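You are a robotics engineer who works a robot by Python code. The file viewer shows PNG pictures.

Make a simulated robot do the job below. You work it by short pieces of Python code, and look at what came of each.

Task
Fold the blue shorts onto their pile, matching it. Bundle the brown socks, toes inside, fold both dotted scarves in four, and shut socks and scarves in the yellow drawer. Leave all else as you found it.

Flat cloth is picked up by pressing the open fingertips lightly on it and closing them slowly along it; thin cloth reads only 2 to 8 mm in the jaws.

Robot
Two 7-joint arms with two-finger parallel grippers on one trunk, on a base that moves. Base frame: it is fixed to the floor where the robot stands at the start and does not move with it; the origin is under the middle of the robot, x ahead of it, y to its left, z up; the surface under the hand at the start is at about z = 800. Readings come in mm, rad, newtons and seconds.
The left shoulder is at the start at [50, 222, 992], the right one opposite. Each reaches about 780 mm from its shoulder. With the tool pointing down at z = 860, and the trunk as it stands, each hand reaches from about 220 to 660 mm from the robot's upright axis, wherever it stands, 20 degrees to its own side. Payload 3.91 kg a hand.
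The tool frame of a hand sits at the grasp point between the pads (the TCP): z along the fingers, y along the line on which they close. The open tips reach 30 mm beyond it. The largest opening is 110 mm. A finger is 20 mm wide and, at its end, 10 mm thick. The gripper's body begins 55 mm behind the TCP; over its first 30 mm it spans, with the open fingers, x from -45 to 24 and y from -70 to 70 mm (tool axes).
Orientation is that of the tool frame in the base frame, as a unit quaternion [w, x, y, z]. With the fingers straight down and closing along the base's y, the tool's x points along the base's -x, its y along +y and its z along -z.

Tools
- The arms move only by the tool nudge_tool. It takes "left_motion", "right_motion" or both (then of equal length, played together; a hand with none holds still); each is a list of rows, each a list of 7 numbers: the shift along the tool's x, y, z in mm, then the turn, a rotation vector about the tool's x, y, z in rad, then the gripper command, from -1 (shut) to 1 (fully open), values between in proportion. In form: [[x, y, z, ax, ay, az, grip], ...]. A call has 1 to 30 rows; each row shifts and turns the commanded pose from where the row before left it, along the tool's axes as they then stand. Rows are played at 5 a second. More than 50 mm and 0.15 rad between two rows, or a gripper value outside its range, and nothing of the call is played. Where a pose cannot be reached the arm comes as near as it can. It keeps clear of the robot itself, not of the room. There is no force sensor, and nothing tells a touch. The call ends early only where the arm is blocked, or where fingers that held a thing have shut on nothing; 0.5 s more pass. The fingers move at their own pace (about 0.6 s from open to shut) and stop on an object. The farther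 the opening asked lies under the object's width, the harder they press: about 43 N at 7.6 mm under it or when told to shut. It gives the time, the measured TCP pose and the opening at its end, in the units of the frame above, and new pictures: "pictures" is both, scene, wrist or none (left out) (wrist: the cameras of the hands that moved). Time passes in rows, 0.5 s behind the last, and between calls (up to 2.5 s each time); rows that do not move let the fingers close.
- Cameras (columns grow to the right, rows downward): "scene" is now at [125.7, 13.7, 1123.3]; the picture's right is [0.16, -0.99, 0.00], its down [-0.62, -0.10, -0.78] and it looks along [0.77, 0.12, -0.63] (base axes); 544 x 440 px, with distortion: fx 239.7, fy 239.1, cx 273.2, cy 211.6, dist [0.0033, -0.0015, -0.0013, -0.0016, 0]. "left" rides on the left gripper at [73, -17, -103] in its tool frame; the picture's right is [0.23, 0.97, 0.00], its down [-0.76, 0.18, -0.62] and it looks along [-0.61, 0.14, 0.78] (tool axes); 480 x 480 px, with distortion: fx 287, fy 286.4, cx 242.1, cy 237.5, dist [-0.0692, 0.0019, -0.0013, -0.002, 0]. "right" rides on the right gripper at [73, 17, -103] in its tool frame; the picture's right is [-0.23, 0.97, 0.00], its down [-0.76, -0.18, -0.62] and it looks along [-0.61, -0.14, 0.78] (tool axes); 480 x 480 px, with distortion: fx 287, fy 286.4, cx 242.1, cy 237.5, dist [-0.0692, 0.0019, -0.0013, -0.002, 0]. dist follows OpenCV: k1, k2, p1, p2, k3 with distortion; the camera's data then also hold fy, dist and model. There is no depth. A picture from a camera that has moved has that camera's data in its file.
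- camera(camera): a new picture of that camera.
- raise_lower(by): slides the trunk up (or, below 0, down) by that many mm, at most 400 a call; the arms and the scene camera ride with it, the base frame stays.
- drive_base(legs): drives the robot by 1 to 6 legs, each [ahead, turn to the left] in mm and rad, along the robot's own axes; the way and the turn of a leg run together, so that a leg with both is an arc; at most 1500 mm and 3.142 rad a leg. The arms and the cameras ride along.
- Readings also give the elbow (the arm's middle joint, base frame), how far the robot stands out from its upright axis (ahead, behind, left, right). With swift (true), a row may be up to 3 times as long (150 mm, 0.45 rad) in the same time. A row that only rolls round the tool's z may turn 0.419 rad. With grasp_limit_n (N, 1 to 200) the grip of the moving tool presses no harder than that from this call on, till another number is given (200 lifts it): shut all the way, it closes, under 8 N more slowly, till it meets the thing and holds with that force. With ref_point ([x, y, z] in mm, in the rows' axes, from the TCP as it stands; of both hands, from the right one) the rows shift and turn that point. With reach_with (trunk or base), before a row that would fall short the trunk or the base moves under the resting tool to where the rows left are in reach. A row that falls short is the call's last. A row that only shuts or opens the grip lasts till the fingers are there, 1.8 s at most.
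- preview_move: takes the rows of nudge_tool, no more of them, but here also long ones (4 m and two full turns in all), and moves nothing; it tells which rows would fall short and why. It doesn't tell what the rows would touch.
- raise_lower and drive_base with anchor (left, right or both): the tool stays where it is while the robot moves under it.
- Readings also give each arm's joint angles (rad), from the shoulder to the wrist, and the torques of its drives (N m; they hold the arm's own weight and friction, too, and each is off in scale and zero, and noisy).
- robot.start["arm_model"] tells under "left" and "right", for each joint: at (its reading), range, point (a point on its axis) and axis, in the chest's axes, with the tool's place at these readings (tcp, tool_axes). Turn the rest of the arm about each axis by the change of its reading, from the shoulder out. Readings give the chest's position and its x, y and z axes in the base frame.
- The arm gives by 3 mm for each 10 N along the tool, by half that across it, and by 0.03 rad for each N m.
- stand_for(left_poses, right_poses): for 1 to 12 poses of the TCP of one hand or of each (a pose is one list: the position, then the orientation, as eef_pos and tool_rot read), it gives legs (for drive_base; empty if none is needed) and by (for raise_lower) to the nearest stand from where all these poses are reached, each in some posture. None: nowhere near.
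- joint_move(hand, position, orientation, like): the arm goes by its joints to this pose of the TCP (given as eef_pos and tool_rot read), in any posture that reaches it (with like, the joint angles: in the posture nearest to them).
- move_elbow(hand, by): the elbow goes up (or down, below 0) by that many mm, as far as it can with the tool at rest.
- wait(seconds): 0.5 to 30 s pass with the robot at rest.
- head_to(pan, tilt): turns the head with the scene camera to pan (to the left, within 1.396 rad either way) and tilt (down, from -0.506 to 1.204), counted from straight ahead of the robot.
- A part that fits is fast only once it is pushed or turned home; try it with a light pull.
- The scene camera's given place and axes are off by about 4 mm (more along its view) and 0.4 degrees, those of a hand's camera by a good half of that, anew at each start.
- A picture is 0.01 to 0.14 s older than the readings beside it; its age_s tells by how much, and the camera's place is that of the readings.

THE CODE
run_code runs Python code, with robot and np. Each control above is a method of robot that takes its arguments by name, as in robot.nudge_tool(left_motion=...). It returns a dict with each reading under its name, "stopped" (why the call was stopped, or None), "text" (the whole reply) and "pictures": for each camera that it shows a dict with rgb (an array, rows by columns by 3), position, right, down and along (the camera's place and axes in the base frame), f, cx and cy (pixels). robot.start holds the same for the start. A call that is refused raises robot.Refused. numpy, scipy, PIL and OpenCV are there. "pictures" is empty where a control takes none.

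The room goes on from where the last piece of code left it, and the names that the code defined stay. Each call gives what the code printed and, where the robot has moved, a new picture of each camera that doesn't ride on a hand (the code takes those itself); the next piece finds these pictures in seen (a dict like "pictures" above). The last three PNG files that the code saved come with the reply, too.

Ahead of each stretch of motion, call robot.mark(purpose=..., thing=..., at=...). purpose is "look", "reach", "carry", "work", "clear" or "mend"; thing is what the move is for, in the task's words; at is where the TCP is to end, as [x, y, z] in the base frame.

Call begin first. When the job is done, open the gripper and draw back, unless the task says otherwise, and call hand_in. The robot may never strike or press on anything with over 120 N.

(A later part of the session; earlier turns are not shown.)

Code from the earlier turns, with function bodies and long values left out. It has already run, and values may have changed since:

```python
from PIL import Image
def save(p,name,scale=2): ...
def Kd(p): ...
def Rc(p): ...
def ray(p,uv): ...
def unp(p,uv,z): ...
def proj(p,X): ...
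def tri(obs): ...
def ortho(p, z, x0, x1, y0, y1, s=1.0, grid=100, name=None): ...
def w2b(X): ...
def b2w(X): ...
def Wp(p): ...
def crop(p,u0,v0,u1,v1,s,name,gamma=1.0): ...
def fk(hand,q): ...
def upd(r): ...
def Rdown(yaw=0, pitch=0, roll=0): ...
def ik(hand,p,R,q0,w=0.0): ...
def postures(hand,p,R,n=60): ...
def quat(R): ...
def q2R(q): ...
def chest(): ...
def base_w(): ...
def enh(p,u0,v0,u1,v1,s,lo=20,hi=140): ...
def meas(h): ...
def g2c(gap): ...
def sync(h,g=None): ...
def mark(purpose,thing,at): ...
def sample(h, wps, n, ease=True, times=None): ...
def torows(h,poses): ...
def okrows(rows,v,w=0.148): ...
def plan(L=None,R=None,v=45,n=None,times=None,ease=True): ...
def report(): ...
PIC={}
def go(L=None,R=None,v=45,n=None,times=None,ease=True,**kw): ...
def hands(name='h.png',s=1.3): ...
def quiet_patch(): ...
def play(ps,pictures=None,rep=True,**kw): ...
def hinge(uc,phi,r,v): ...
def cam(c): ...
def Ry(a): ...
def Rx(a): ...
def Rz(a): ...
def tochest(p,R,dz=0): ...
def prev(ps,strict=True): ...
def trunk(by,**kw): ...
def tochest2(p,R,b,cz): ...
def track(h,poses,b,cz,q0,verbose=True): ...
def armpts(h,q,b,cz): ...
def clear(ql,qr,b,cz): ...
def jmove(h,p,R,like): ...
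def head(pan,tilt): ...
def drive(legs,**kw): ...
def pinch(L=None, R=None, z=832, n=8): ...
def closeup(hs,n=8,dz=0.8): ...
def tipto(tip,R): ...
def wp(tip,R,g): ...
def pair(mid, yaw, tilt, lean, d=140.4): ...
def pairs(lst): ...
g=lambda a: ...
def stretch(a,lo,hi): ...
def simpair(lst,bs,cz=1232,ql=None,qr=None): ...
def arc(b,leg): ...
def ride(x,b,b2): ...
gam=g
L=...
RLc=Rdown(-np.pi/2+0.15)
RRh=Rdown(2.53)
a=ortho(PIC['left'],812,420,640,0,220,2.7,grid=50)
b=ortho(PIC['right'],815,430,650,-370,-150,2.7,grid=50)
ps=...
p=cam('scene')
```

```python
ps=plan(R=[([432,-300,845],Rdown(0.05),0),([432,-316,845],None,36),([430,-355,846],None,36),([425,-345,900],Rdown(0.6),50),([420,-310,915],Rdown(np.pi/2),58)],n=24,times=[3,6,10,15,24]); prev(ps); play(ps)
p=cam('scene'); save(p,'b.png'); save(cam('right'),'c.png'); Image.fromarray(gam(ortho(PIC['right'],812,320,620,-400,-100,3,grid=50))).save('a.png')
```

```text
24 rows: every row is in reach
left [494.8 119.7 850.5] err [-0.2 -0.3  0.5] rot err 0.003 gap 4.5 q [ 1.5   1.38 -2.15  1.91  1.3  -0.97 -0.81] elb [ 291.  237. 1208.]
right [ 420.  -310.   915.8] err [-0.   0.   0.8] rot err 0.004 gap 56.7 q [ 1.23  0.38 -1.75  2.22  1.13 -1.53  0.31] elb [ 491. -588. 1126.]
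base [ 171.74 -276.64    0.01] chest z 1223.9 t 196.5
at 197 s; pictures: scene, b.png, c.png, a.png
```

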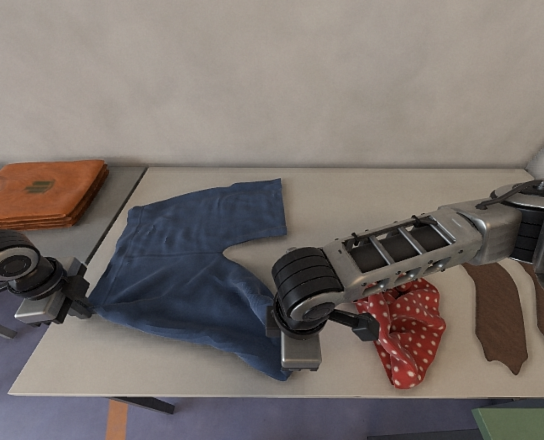

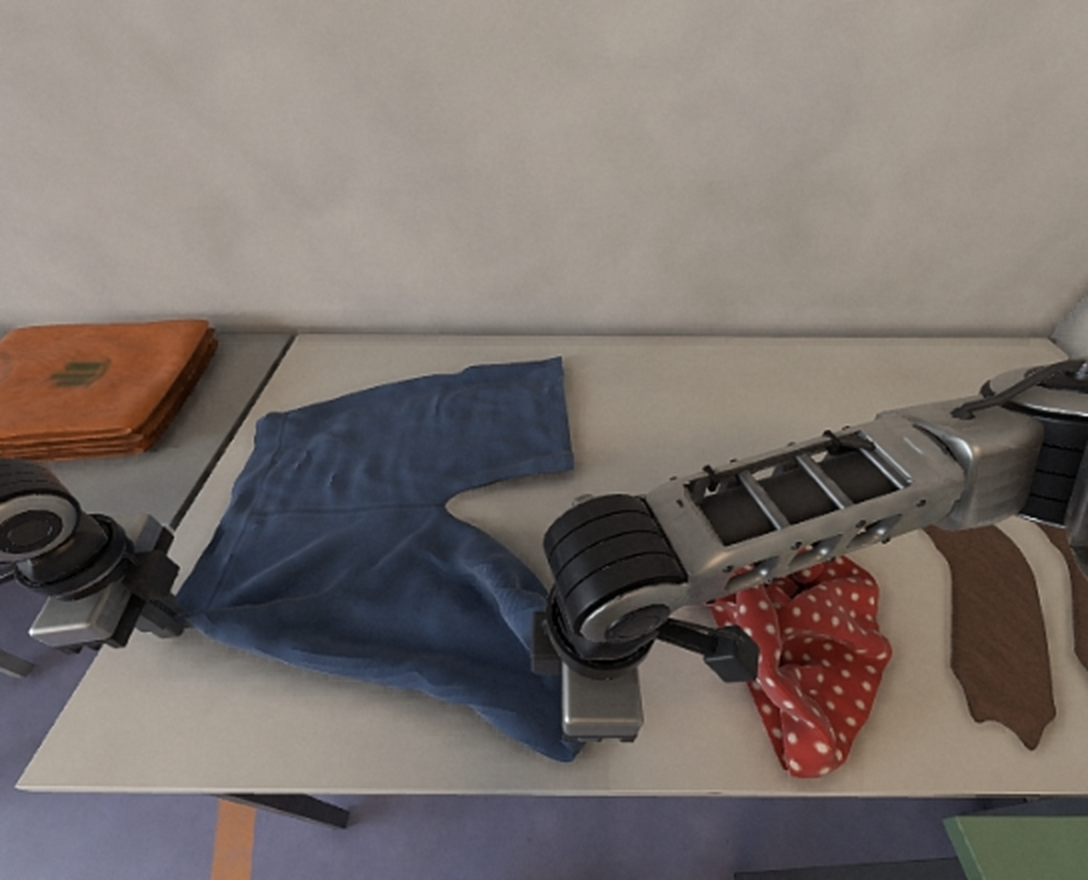

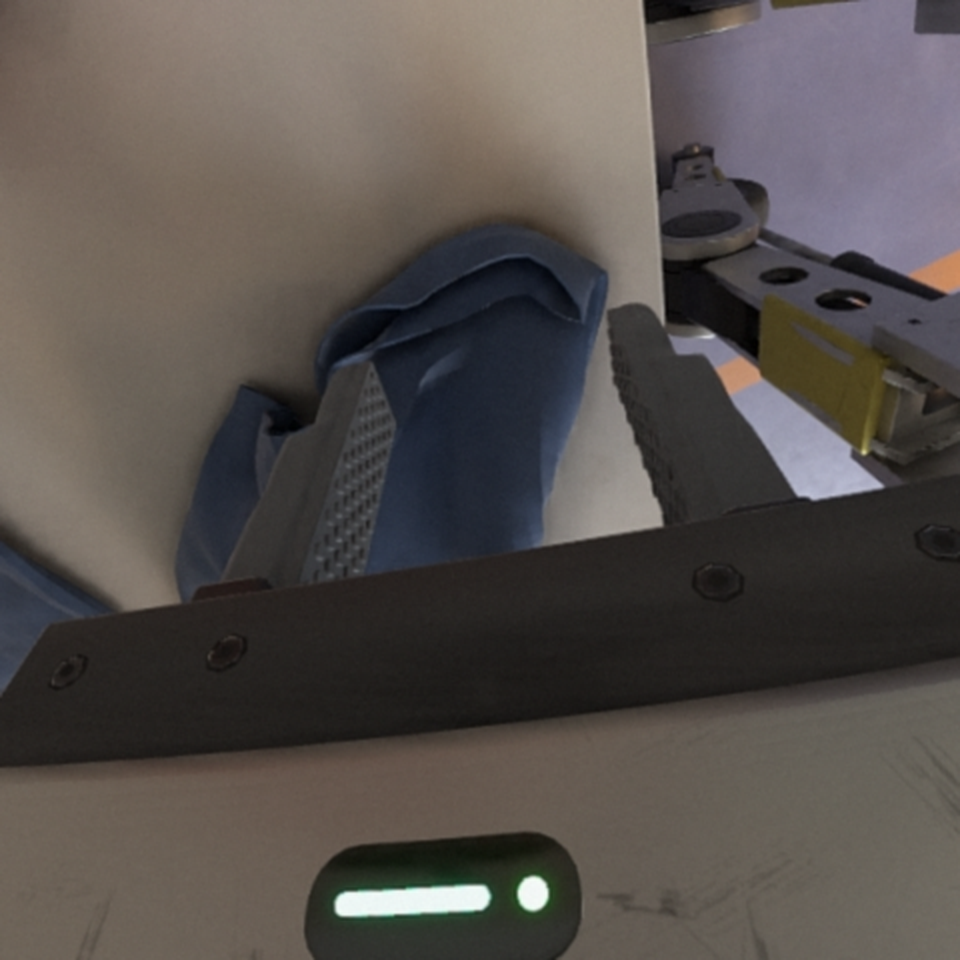

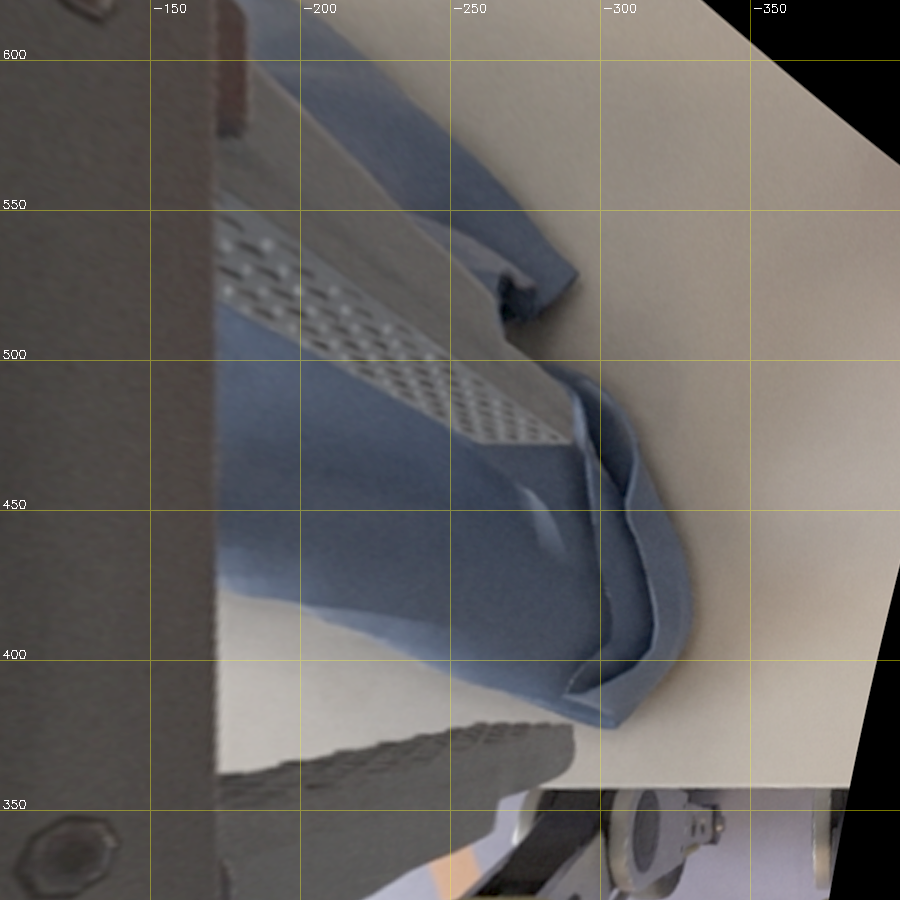

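```python
RRc=Rdown(np.pi/2-0.3)
ps=plan(R=[([430,-262,870],RRc,46),([428,-262,836.5],None,None),([418,-310,835.5],None,None),([410,-362,836],None,None),([412,-350,875],None,56),([408,-292,882],None,58)],n=24,times=[4,7,12,16,20,24]); prev(ps); play(ps)
save(cam('right'),'c.png'); Image.fromarray(gam(ortho(PIC['right'],810,320,620,-400,-100,3,grid=50))).save('a.png')
```

```text
24 rows: every row is in reach
left [494.8 119.8 850.5] err [-0.2 -0.2  0.5] rot err 0.003 gap 4.5 q [ 1.5   1.38 -2.15  1.91  1.3  -0.97 -0.81] elb [ 291.  237. 1208.]
right [ 408.  -292.4  882.3] err [-0.  -0.4  0.3] rot err 0.005 gap 56.7 q [ 1.13  0.32 -1.78  2.15  1.03 -1.53  0.63] elb [ 483. -569. 1096.]
base [ 171.74 -276.64    0.01] chest z 1223.6 t 201.7
at 202 s; pictures: scene, c.png, a.png
```

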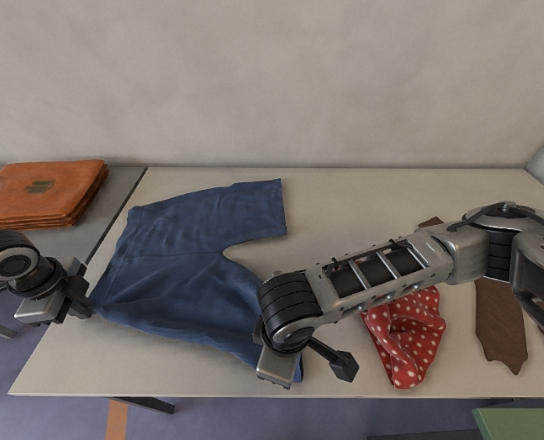

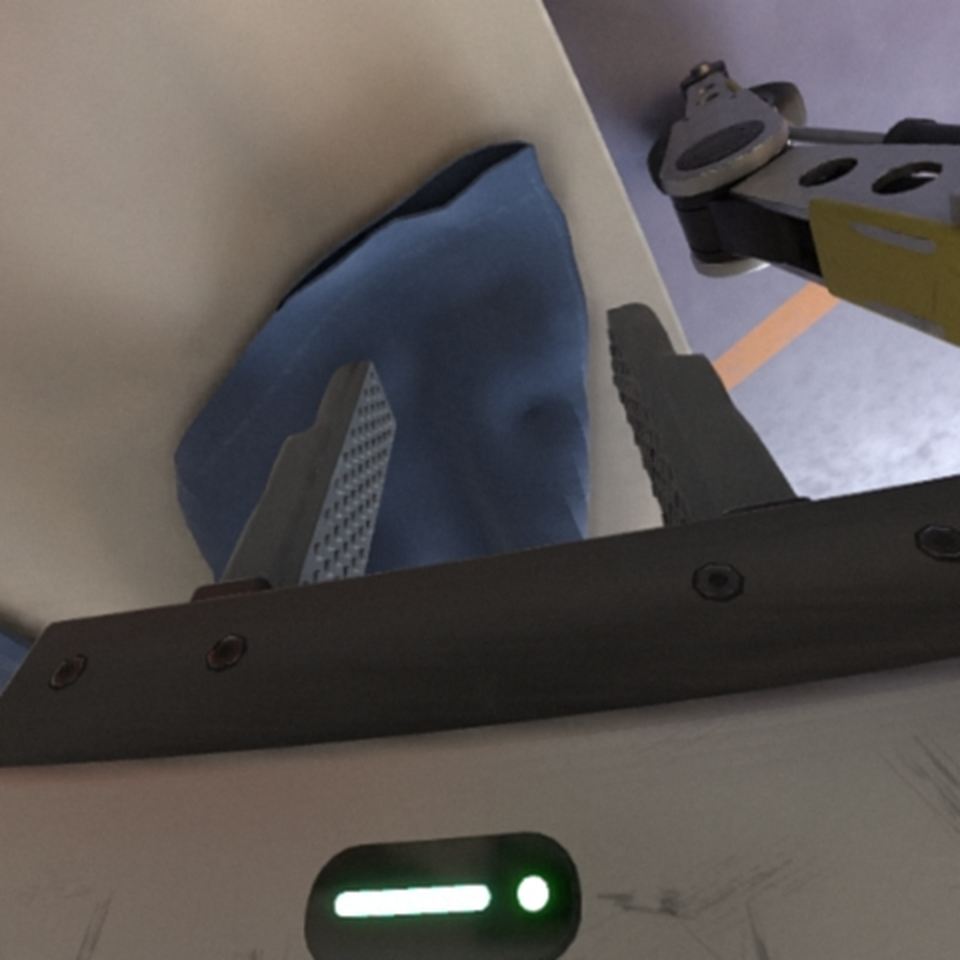

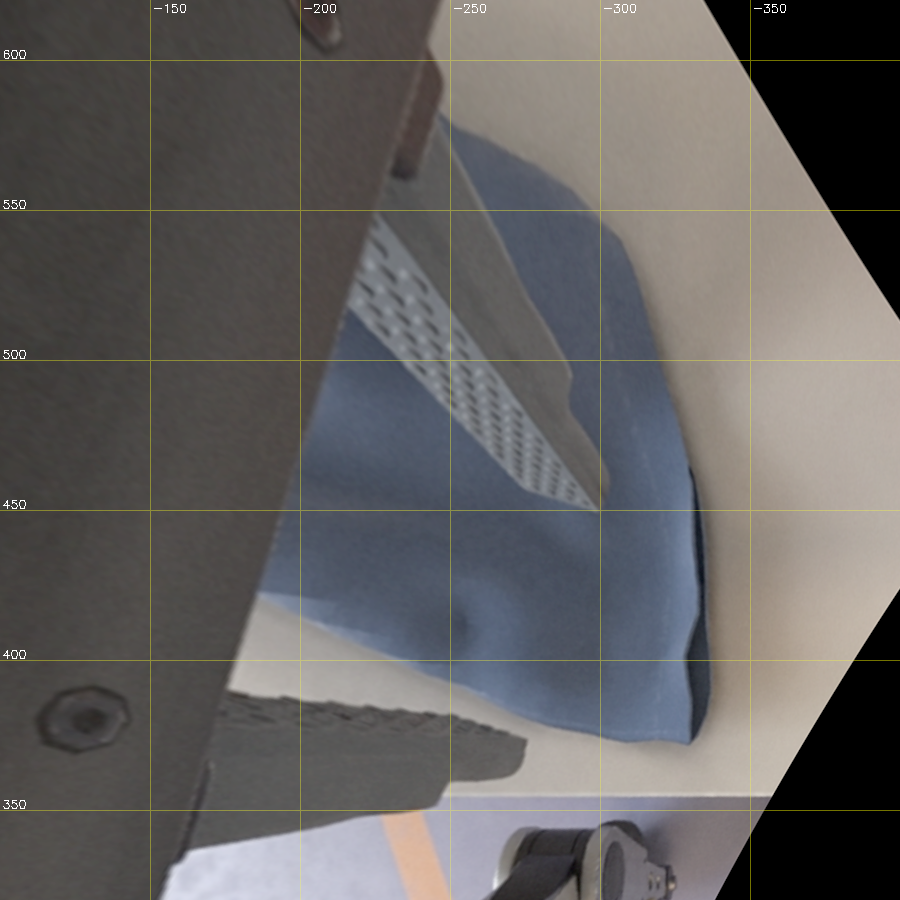

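```python
RRc=Rdown(np.pi/2-0.1)
go(R=[([395,-302,846],RRc,58),([395,-302,831.5],None,None)],v=14,times=[3,4],rep=False)
closeup(['right'],n=7,dz=0.7)
save(cam('right'),'c.png',1)
mark("work","blue shorts",[280,-330,1010])
ps=plan(L=[([528,122,935],Rdown(-np.pi/2+0.05),None)],R=[([402,-303,900],None,None),([430,-303,1005],Rdown(np.pi/2),None)],v=28); prev(ps); play(ps,rep=False)
drive([[0,0.2]],anchor='both')
p=PIC['scene']; ortho(p,812,300,1050,-450,250,1.2,name='a.png'); save(p,'b.png')
```

```text
left [494.7 119.8 850.3] err [-0.3 -0.2  0.3] rot err 0.003 gap 4.5 q [ 1.5   1.39 -2.15  1.91  1.31 -0.97 -0.81] elb [ 290.  237. 1207.]
right [ 395.5 -301.8  833.8] err [0.5 0.2 1.6] rot err 0.007 gap 3.8 q [ 1.09  0.32 -1.92  2.1   0.9  -1.41  0.46] elb [ 477. -572. 1082.]
base [ 171.74 -276.64    0.01] chest z 1223.0 t 206.7
9 rows: every row is in reach
left [527.9 123.  935.1] err [0. 0. 0.] rot err 0.000 gap 4.5 q [ 1.65  1.07 -2.    1.76  1.55 -1.21 -1.04] elb [ 281.  232. 1228.]
right [ 430.2 -302.1 1004.7] err [0. 0. 0.] rot err 0.000 gap 3.5 q [ 1.4   0.55 -1.54  2.42  1.42 -1.64  0.5 ] elb [ 550. -563. 1178.]
base [ 172.78 -276.24    0.2 ] chest z 1223.5 t 211.6
at 212 s; pictures: scene, c.png, a.png, b.png
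```

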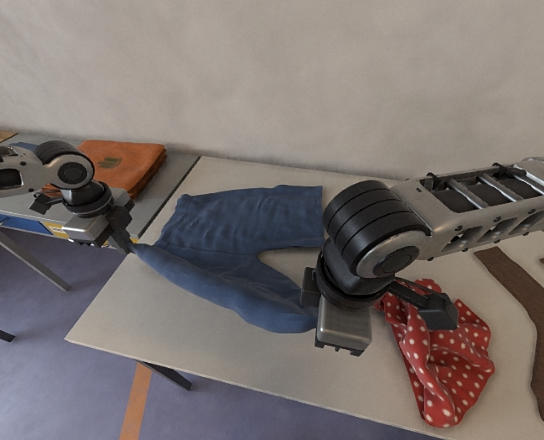

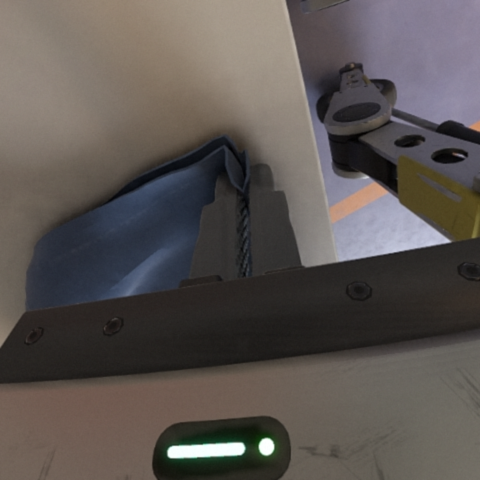

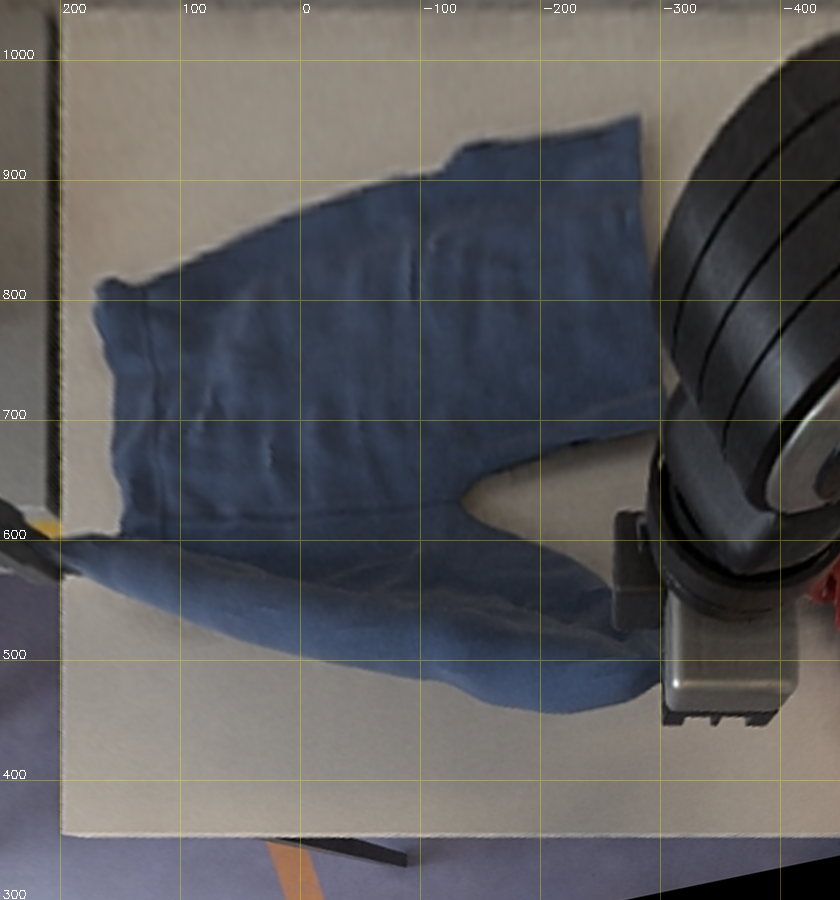

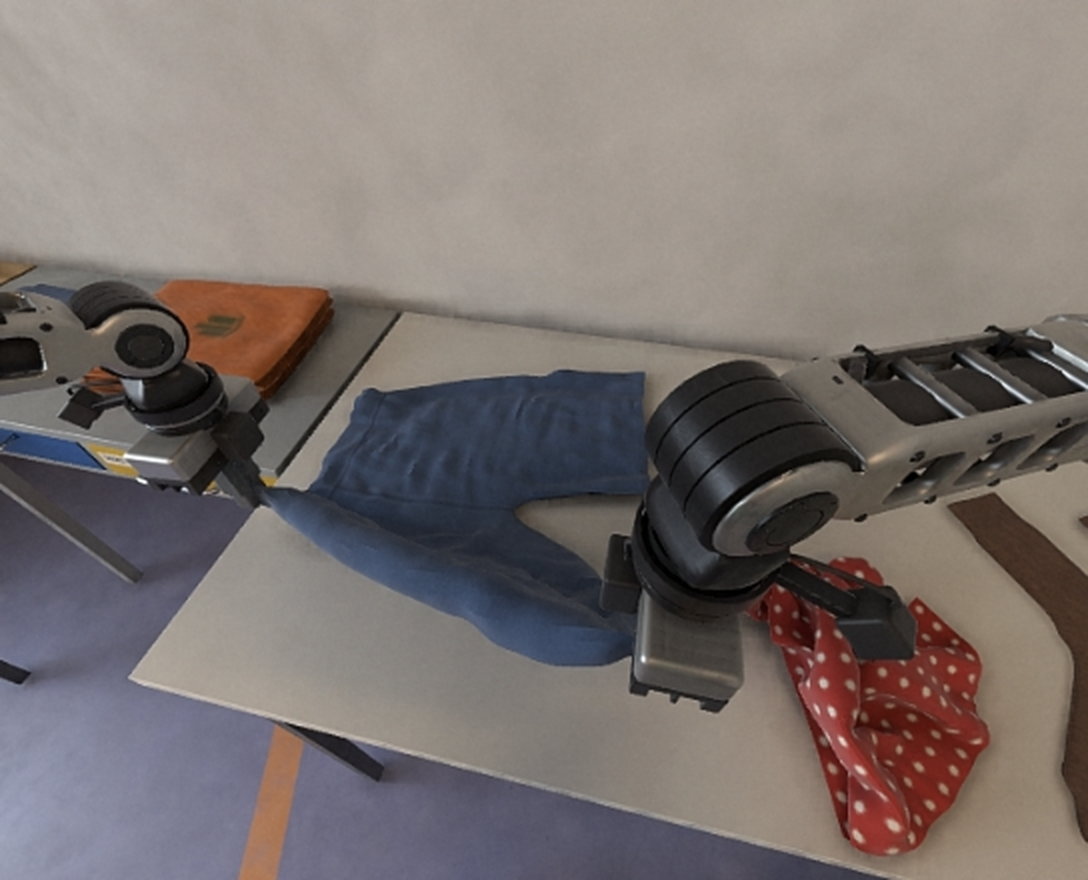

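```python
drive([[-145,0]])
p=PIC['scene']; ortho(p,812,300,1050,-450,250,1.2,name='a.png'); hands()
```

```text
left [387.   93.5 935.4] err [0. 0. 0.] rot err 0.000 gap 4.5 q [ 1.65  1.07 -2.    1.76  1.55 -1.21 -1.04] elb [ 140.  203. 1228.]
right [ 289.5 -331.4 1004.7] err [0. 0. 0.] rot err 0.000 gap 3.5 q [ 1.4   0.55 -1.54  2.42  1.42 -1.64  0.5 ] elb [ 410. -592. 1178.]
base [  32.72 -303.58    0.2 ] chest z 1223.5 t 213.4
at 214 s; pictures: scene, a.png, h.png
```

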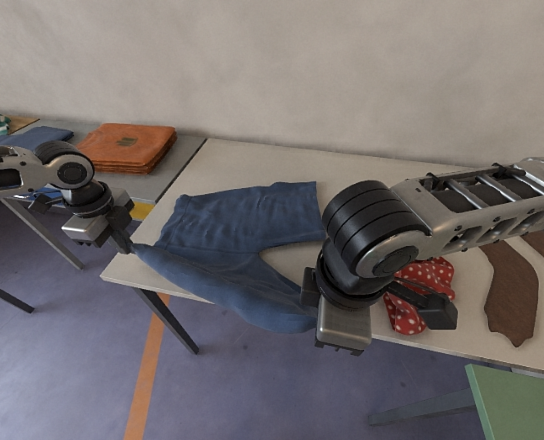

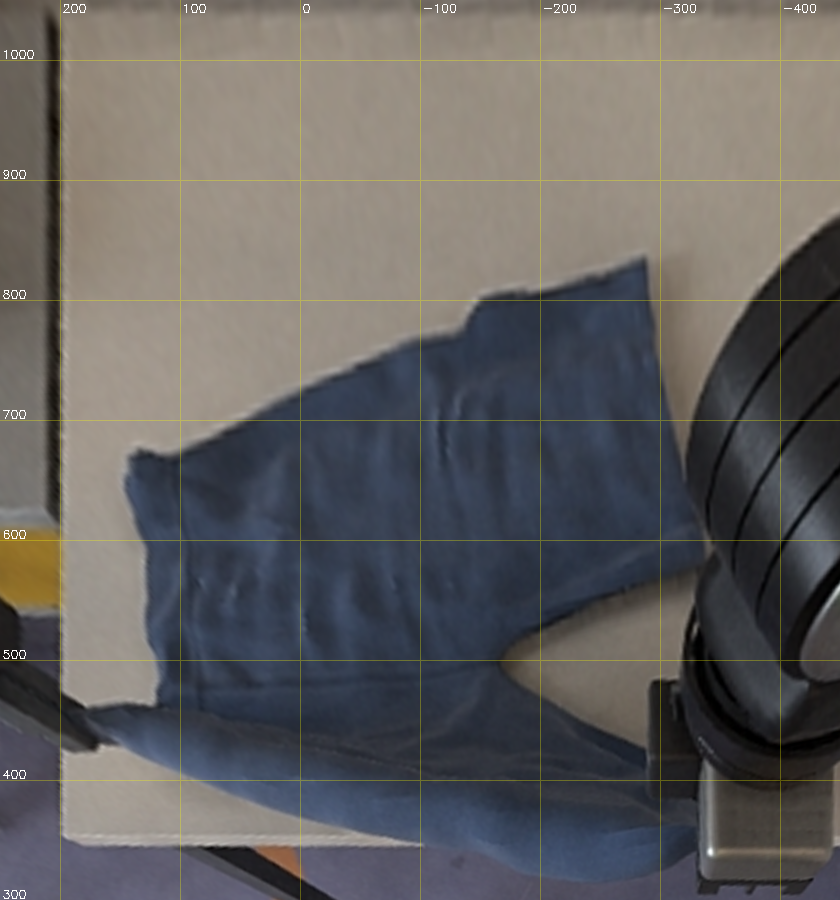

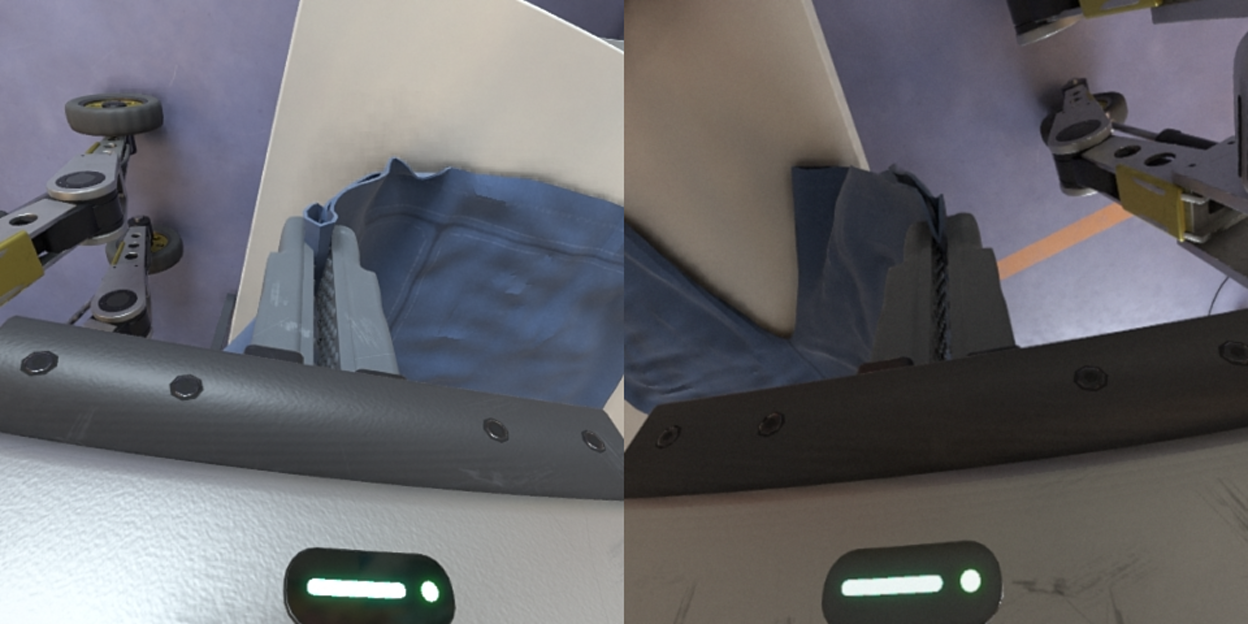

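```python
mark("work","blue shorts",[786,-270,850])
ps=plan(L=[([398,92,965],None,None)],R=[([335,-330,1055],None,None),([420,-325,1080],None,None)],v=28); prev(ps); play(ps,rep=False)
drive([[138,0]])
RL2=Rdown(-np.pi/2+0.1); RR2=Ry(-0.12)@Rdown(np.pi/2+0.18)
ps=plan(L=[([575,119,938],None,None),([612,118,895],RL2,None),([632,118,862],None,None)],
        R=[([655,-285,1042],None,None),([735,-274,958],RR2,None),([778,-270,872],None,None)],v=26,times=[1,2,2.8]); prev(ps); play(ps)
p=cam('scene'); save(p,'a.png'); ortho(p,815,350,900,-400,250,1.5,name='b.png'); hands()
```

```text
8 rows: every row is in reach
left [534.7 119.1 964.6] err [0. 0. 0.] rot err 0.000 gap 4.5 q [ 1.7   1.06 -1.96  1.75  1.59 -1.28 -1.05] elb [ 281.  229. 1236.]
right [ 555.3 -297.9 1079.5] err [0. 0. 0.] rot err 0.000 gap 3.5 q [ 1.54  0.6  -1.37  2.    1.62 -1.75  0.03] elb [ 543. -581. 1219.]
base [ 164.95 -277.34    0.2 ] chest z 1223.5 t 217.4
16 rows: every row is in reach
left [632.1 117.7 861.9] err [ 0.1 -0.3 -0.1] rot err 0.002 gap 4.5 q [ 1.42  0.65 -1.94  1.11  1.67 -1.11 -1.22] elb [ 377.  164. 1179.]
right [ 777.8 -270.3  871.6] err [-0.2 -0.3 -0.4] rot err 0.004 gap 3.5 q [ 1.25  0.16 -1.52  0.72  1.28 -1.25 -0.94] elb [ 544. -453. 1132.]
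base [ 165.44 -277.24    0.2 ] chest z 1223.1 t 221.2
at 221 s; pictures: scene, a.png, b.png, h.png
```

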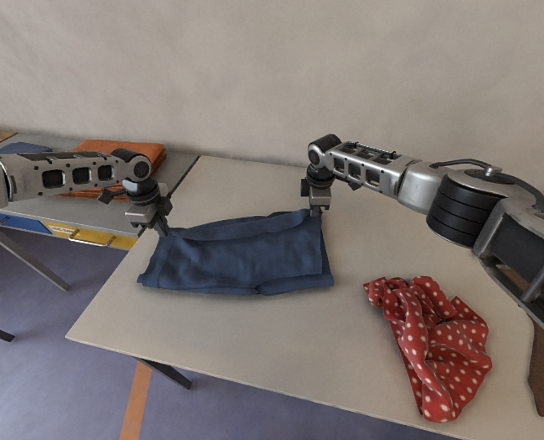

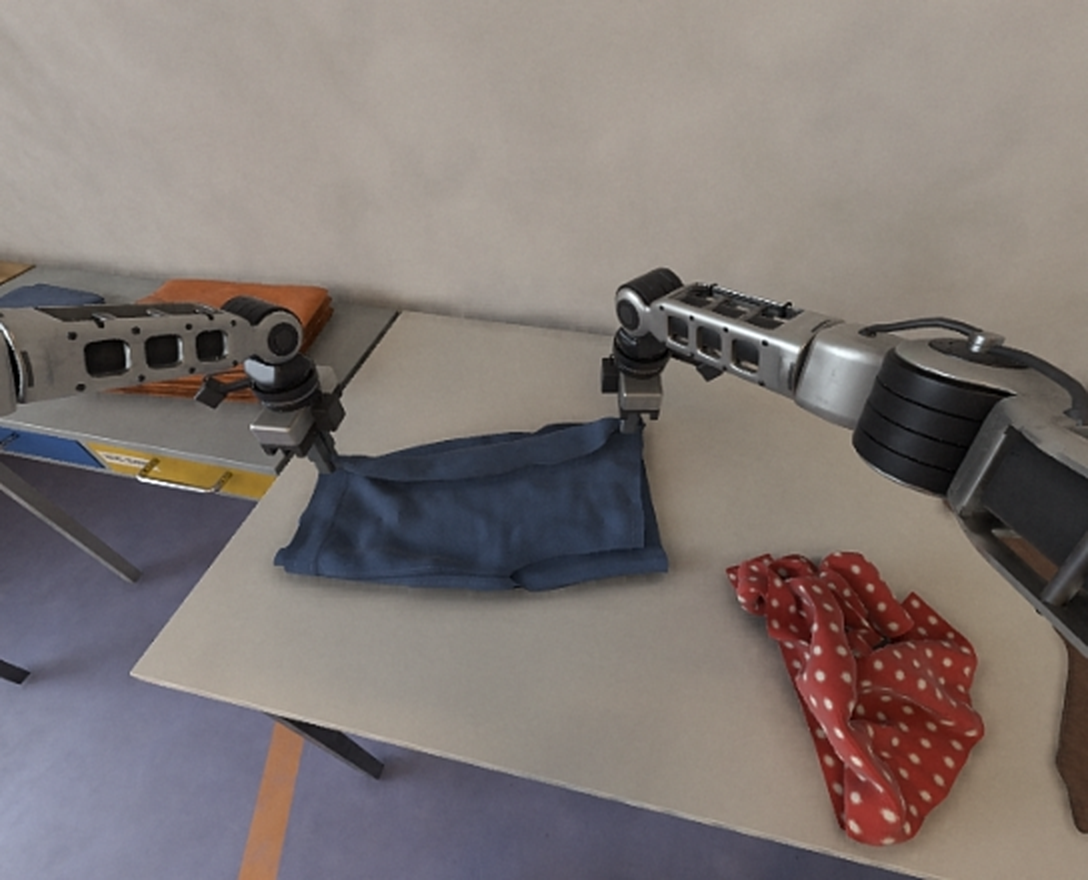

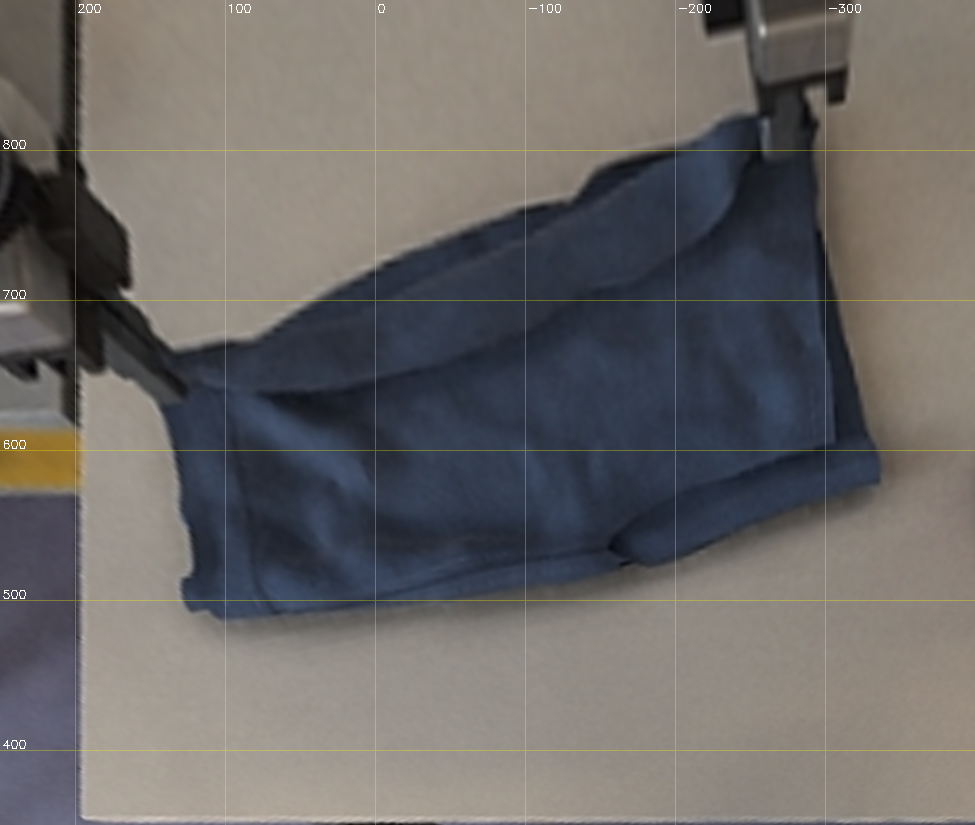

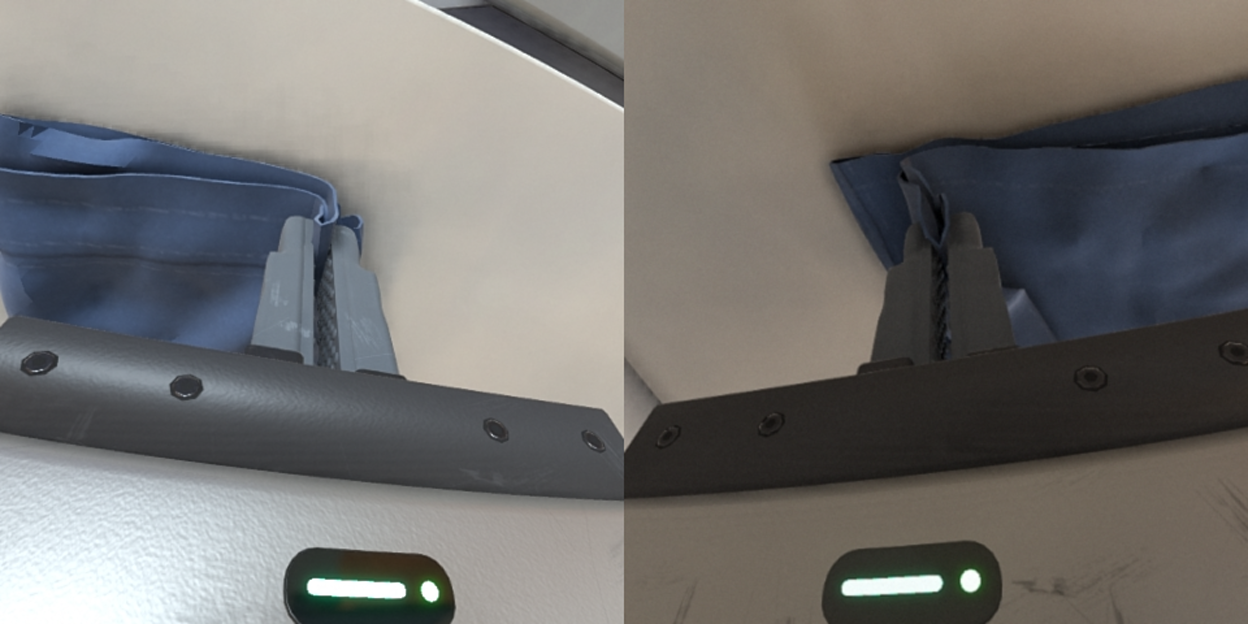

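```python
RRe=Rdown(np.pi/2+0.18)
go(L=[([622,116,848],None,None)],R=[([772,-284,850],None,None)],v=12,rep=False)
mark("clear","blue shorts",[835,-272,890])
L=[wp([644,118,818],RL2,44),wp([690,122,818],Ry(-0.1)@RL2,44),wp([700,123,860],Ry(-0.15)@RL2,44)]
R=[wp([797,-280,821],Ry(-0.2)@RRe,44),wp([848,-270,823],Ry(-0.4)@RRe,44),wp([855,-268,865],Ry(-0.42)@RRe,44)]
ps=plan(L=L,R=R,n=13,times=[1,2.2,3]); prev(ps); play(ps)
p=cam('scene'); save(p,'a.png'); ortho(p,815,350,900,-400,250,1.5,name='b.png'); hands()
```

```text
13 rows: every row is in reach
left [696.  122.5 889.5] err [ 0.5 -0.5 -0.2] rot err 0.006 gap 43.4 q [ 1.43  0.55 -1.87  0.9   1.69 -1.05 -1.33] elb [ 399.  141. 1180.]
right [ 842.7 -268.   892. ] err [-0.1  0.  -0.4] rot err 0.004 gap 43.8 q [ 1.29  0.11 -1.6   0.61  1.13 -1.02 -0.89] elb [ 545. -438. 1142.]
base [ 165.44 -277.24    0.2 ] chest z 1223.6 t 225.4
at 225 s; pictures: scene, a.png, b.png, h.png
```

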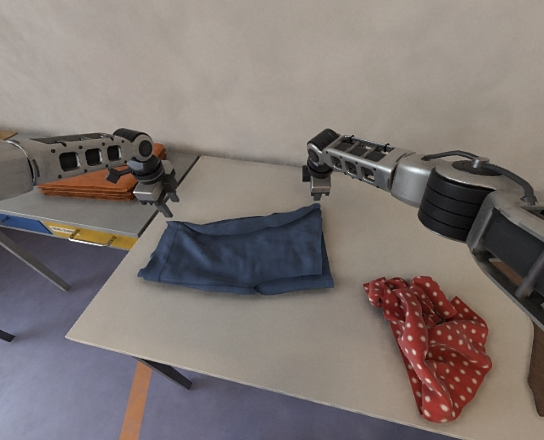

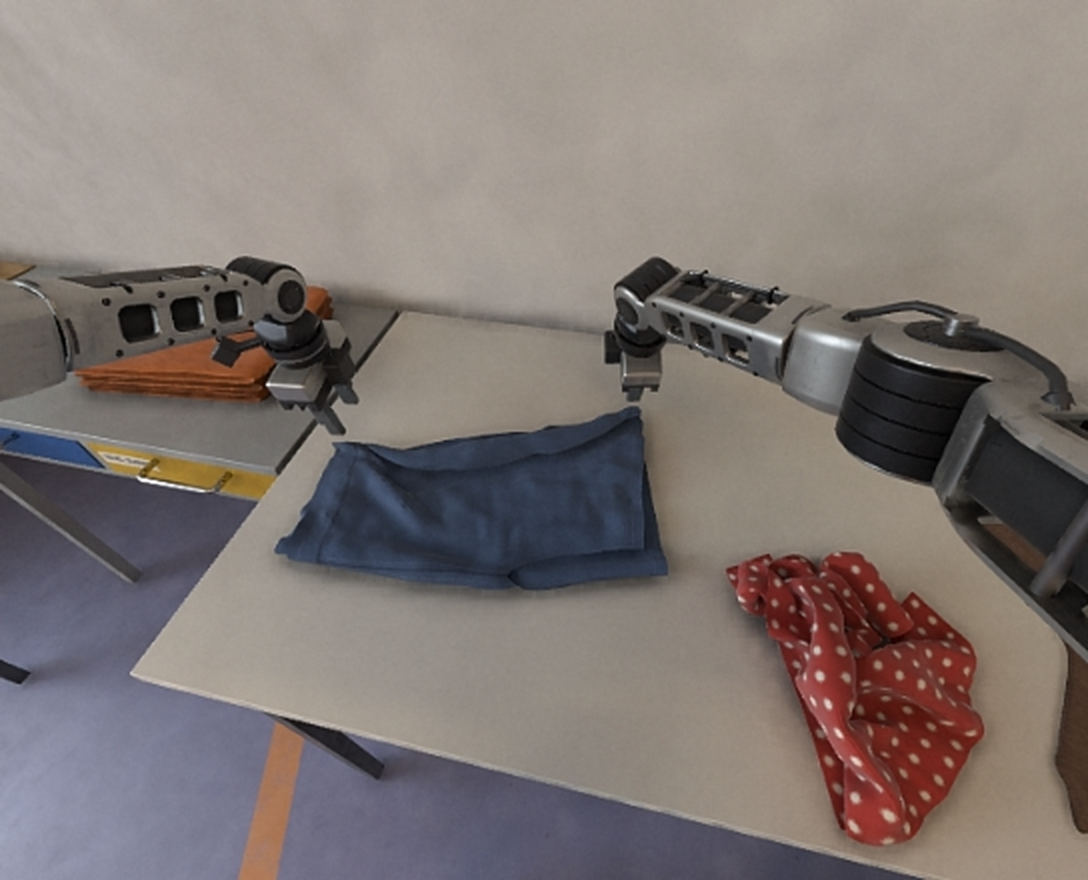

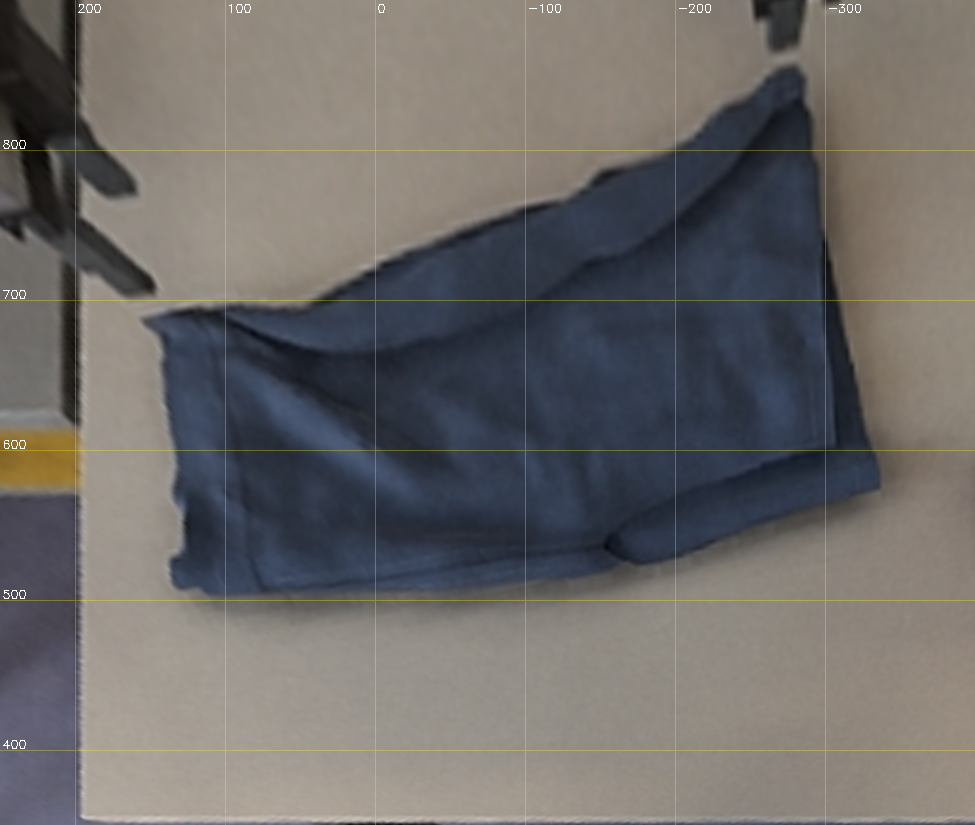

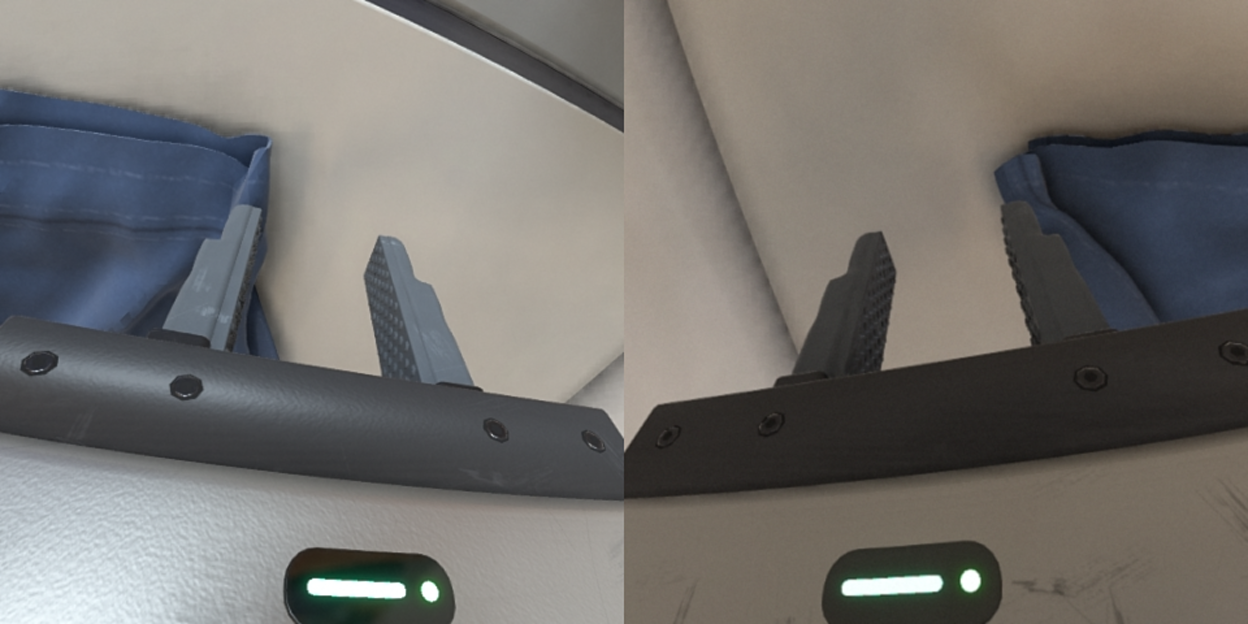

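```python
mark("work","blue shorts",[810,-45,850])
L=[wp([660,20,890],Rdown(-0.6,0.15),60),wp([655,-88,865],Rdown(0.35,0.35),90),wp([660,-90,817],Rdown(0.35,0.35),90),wp([735,-65,818],Rdown(0.35,0.5),90),wp([805,-42,822],Rdown(0.35,0.66),90),wp([800,-45,875],Rdown(0.3,0.66),90)]
R=[([815,-310,935],Ry(-0.25)@Rdown(1.0),60),([740,-360,950],Rdown(0.2),70),(None,None,None),(None,None,None),(None,None,None),(None,None,None)]
ps=plan(L=L,R=R,n=30,times=[7,15,18,22,26,30]); print([okrows(torows(h,ps[h]),50) for h in ps]); prev(ps); play(ps)
p=cam('scene'); save(p,'a.png'); ortho(p,815,350,900,-400,250,1.5,name='b.png'); hands()
```

```text
[np.True_, np.True_]
30 rows: every row is in reach
left [782.3 -50.3 898.6] err [-0.2  0.2 -0.1] rot err 0.004 gap 89.6 q [ 1.44  0.19 -2.02  1.03  0.97 -0.81  1.37] elb [ 450.   50. 1177.]
right [ 739.7 -359.9  950.2] err [-0.3  0.1  0.2] rot err 0.004 gap 70.3 q [ 1.3   0.55 -1.39  1.23  1.34 -1.53  0.67] elb [ 540. -568. 1156.]
base [ 165.44 -277.24    0.2 ] chest z 1223.9 t 231.9
at 232 s; pictures: scene, a.png, b.png, h.png
```

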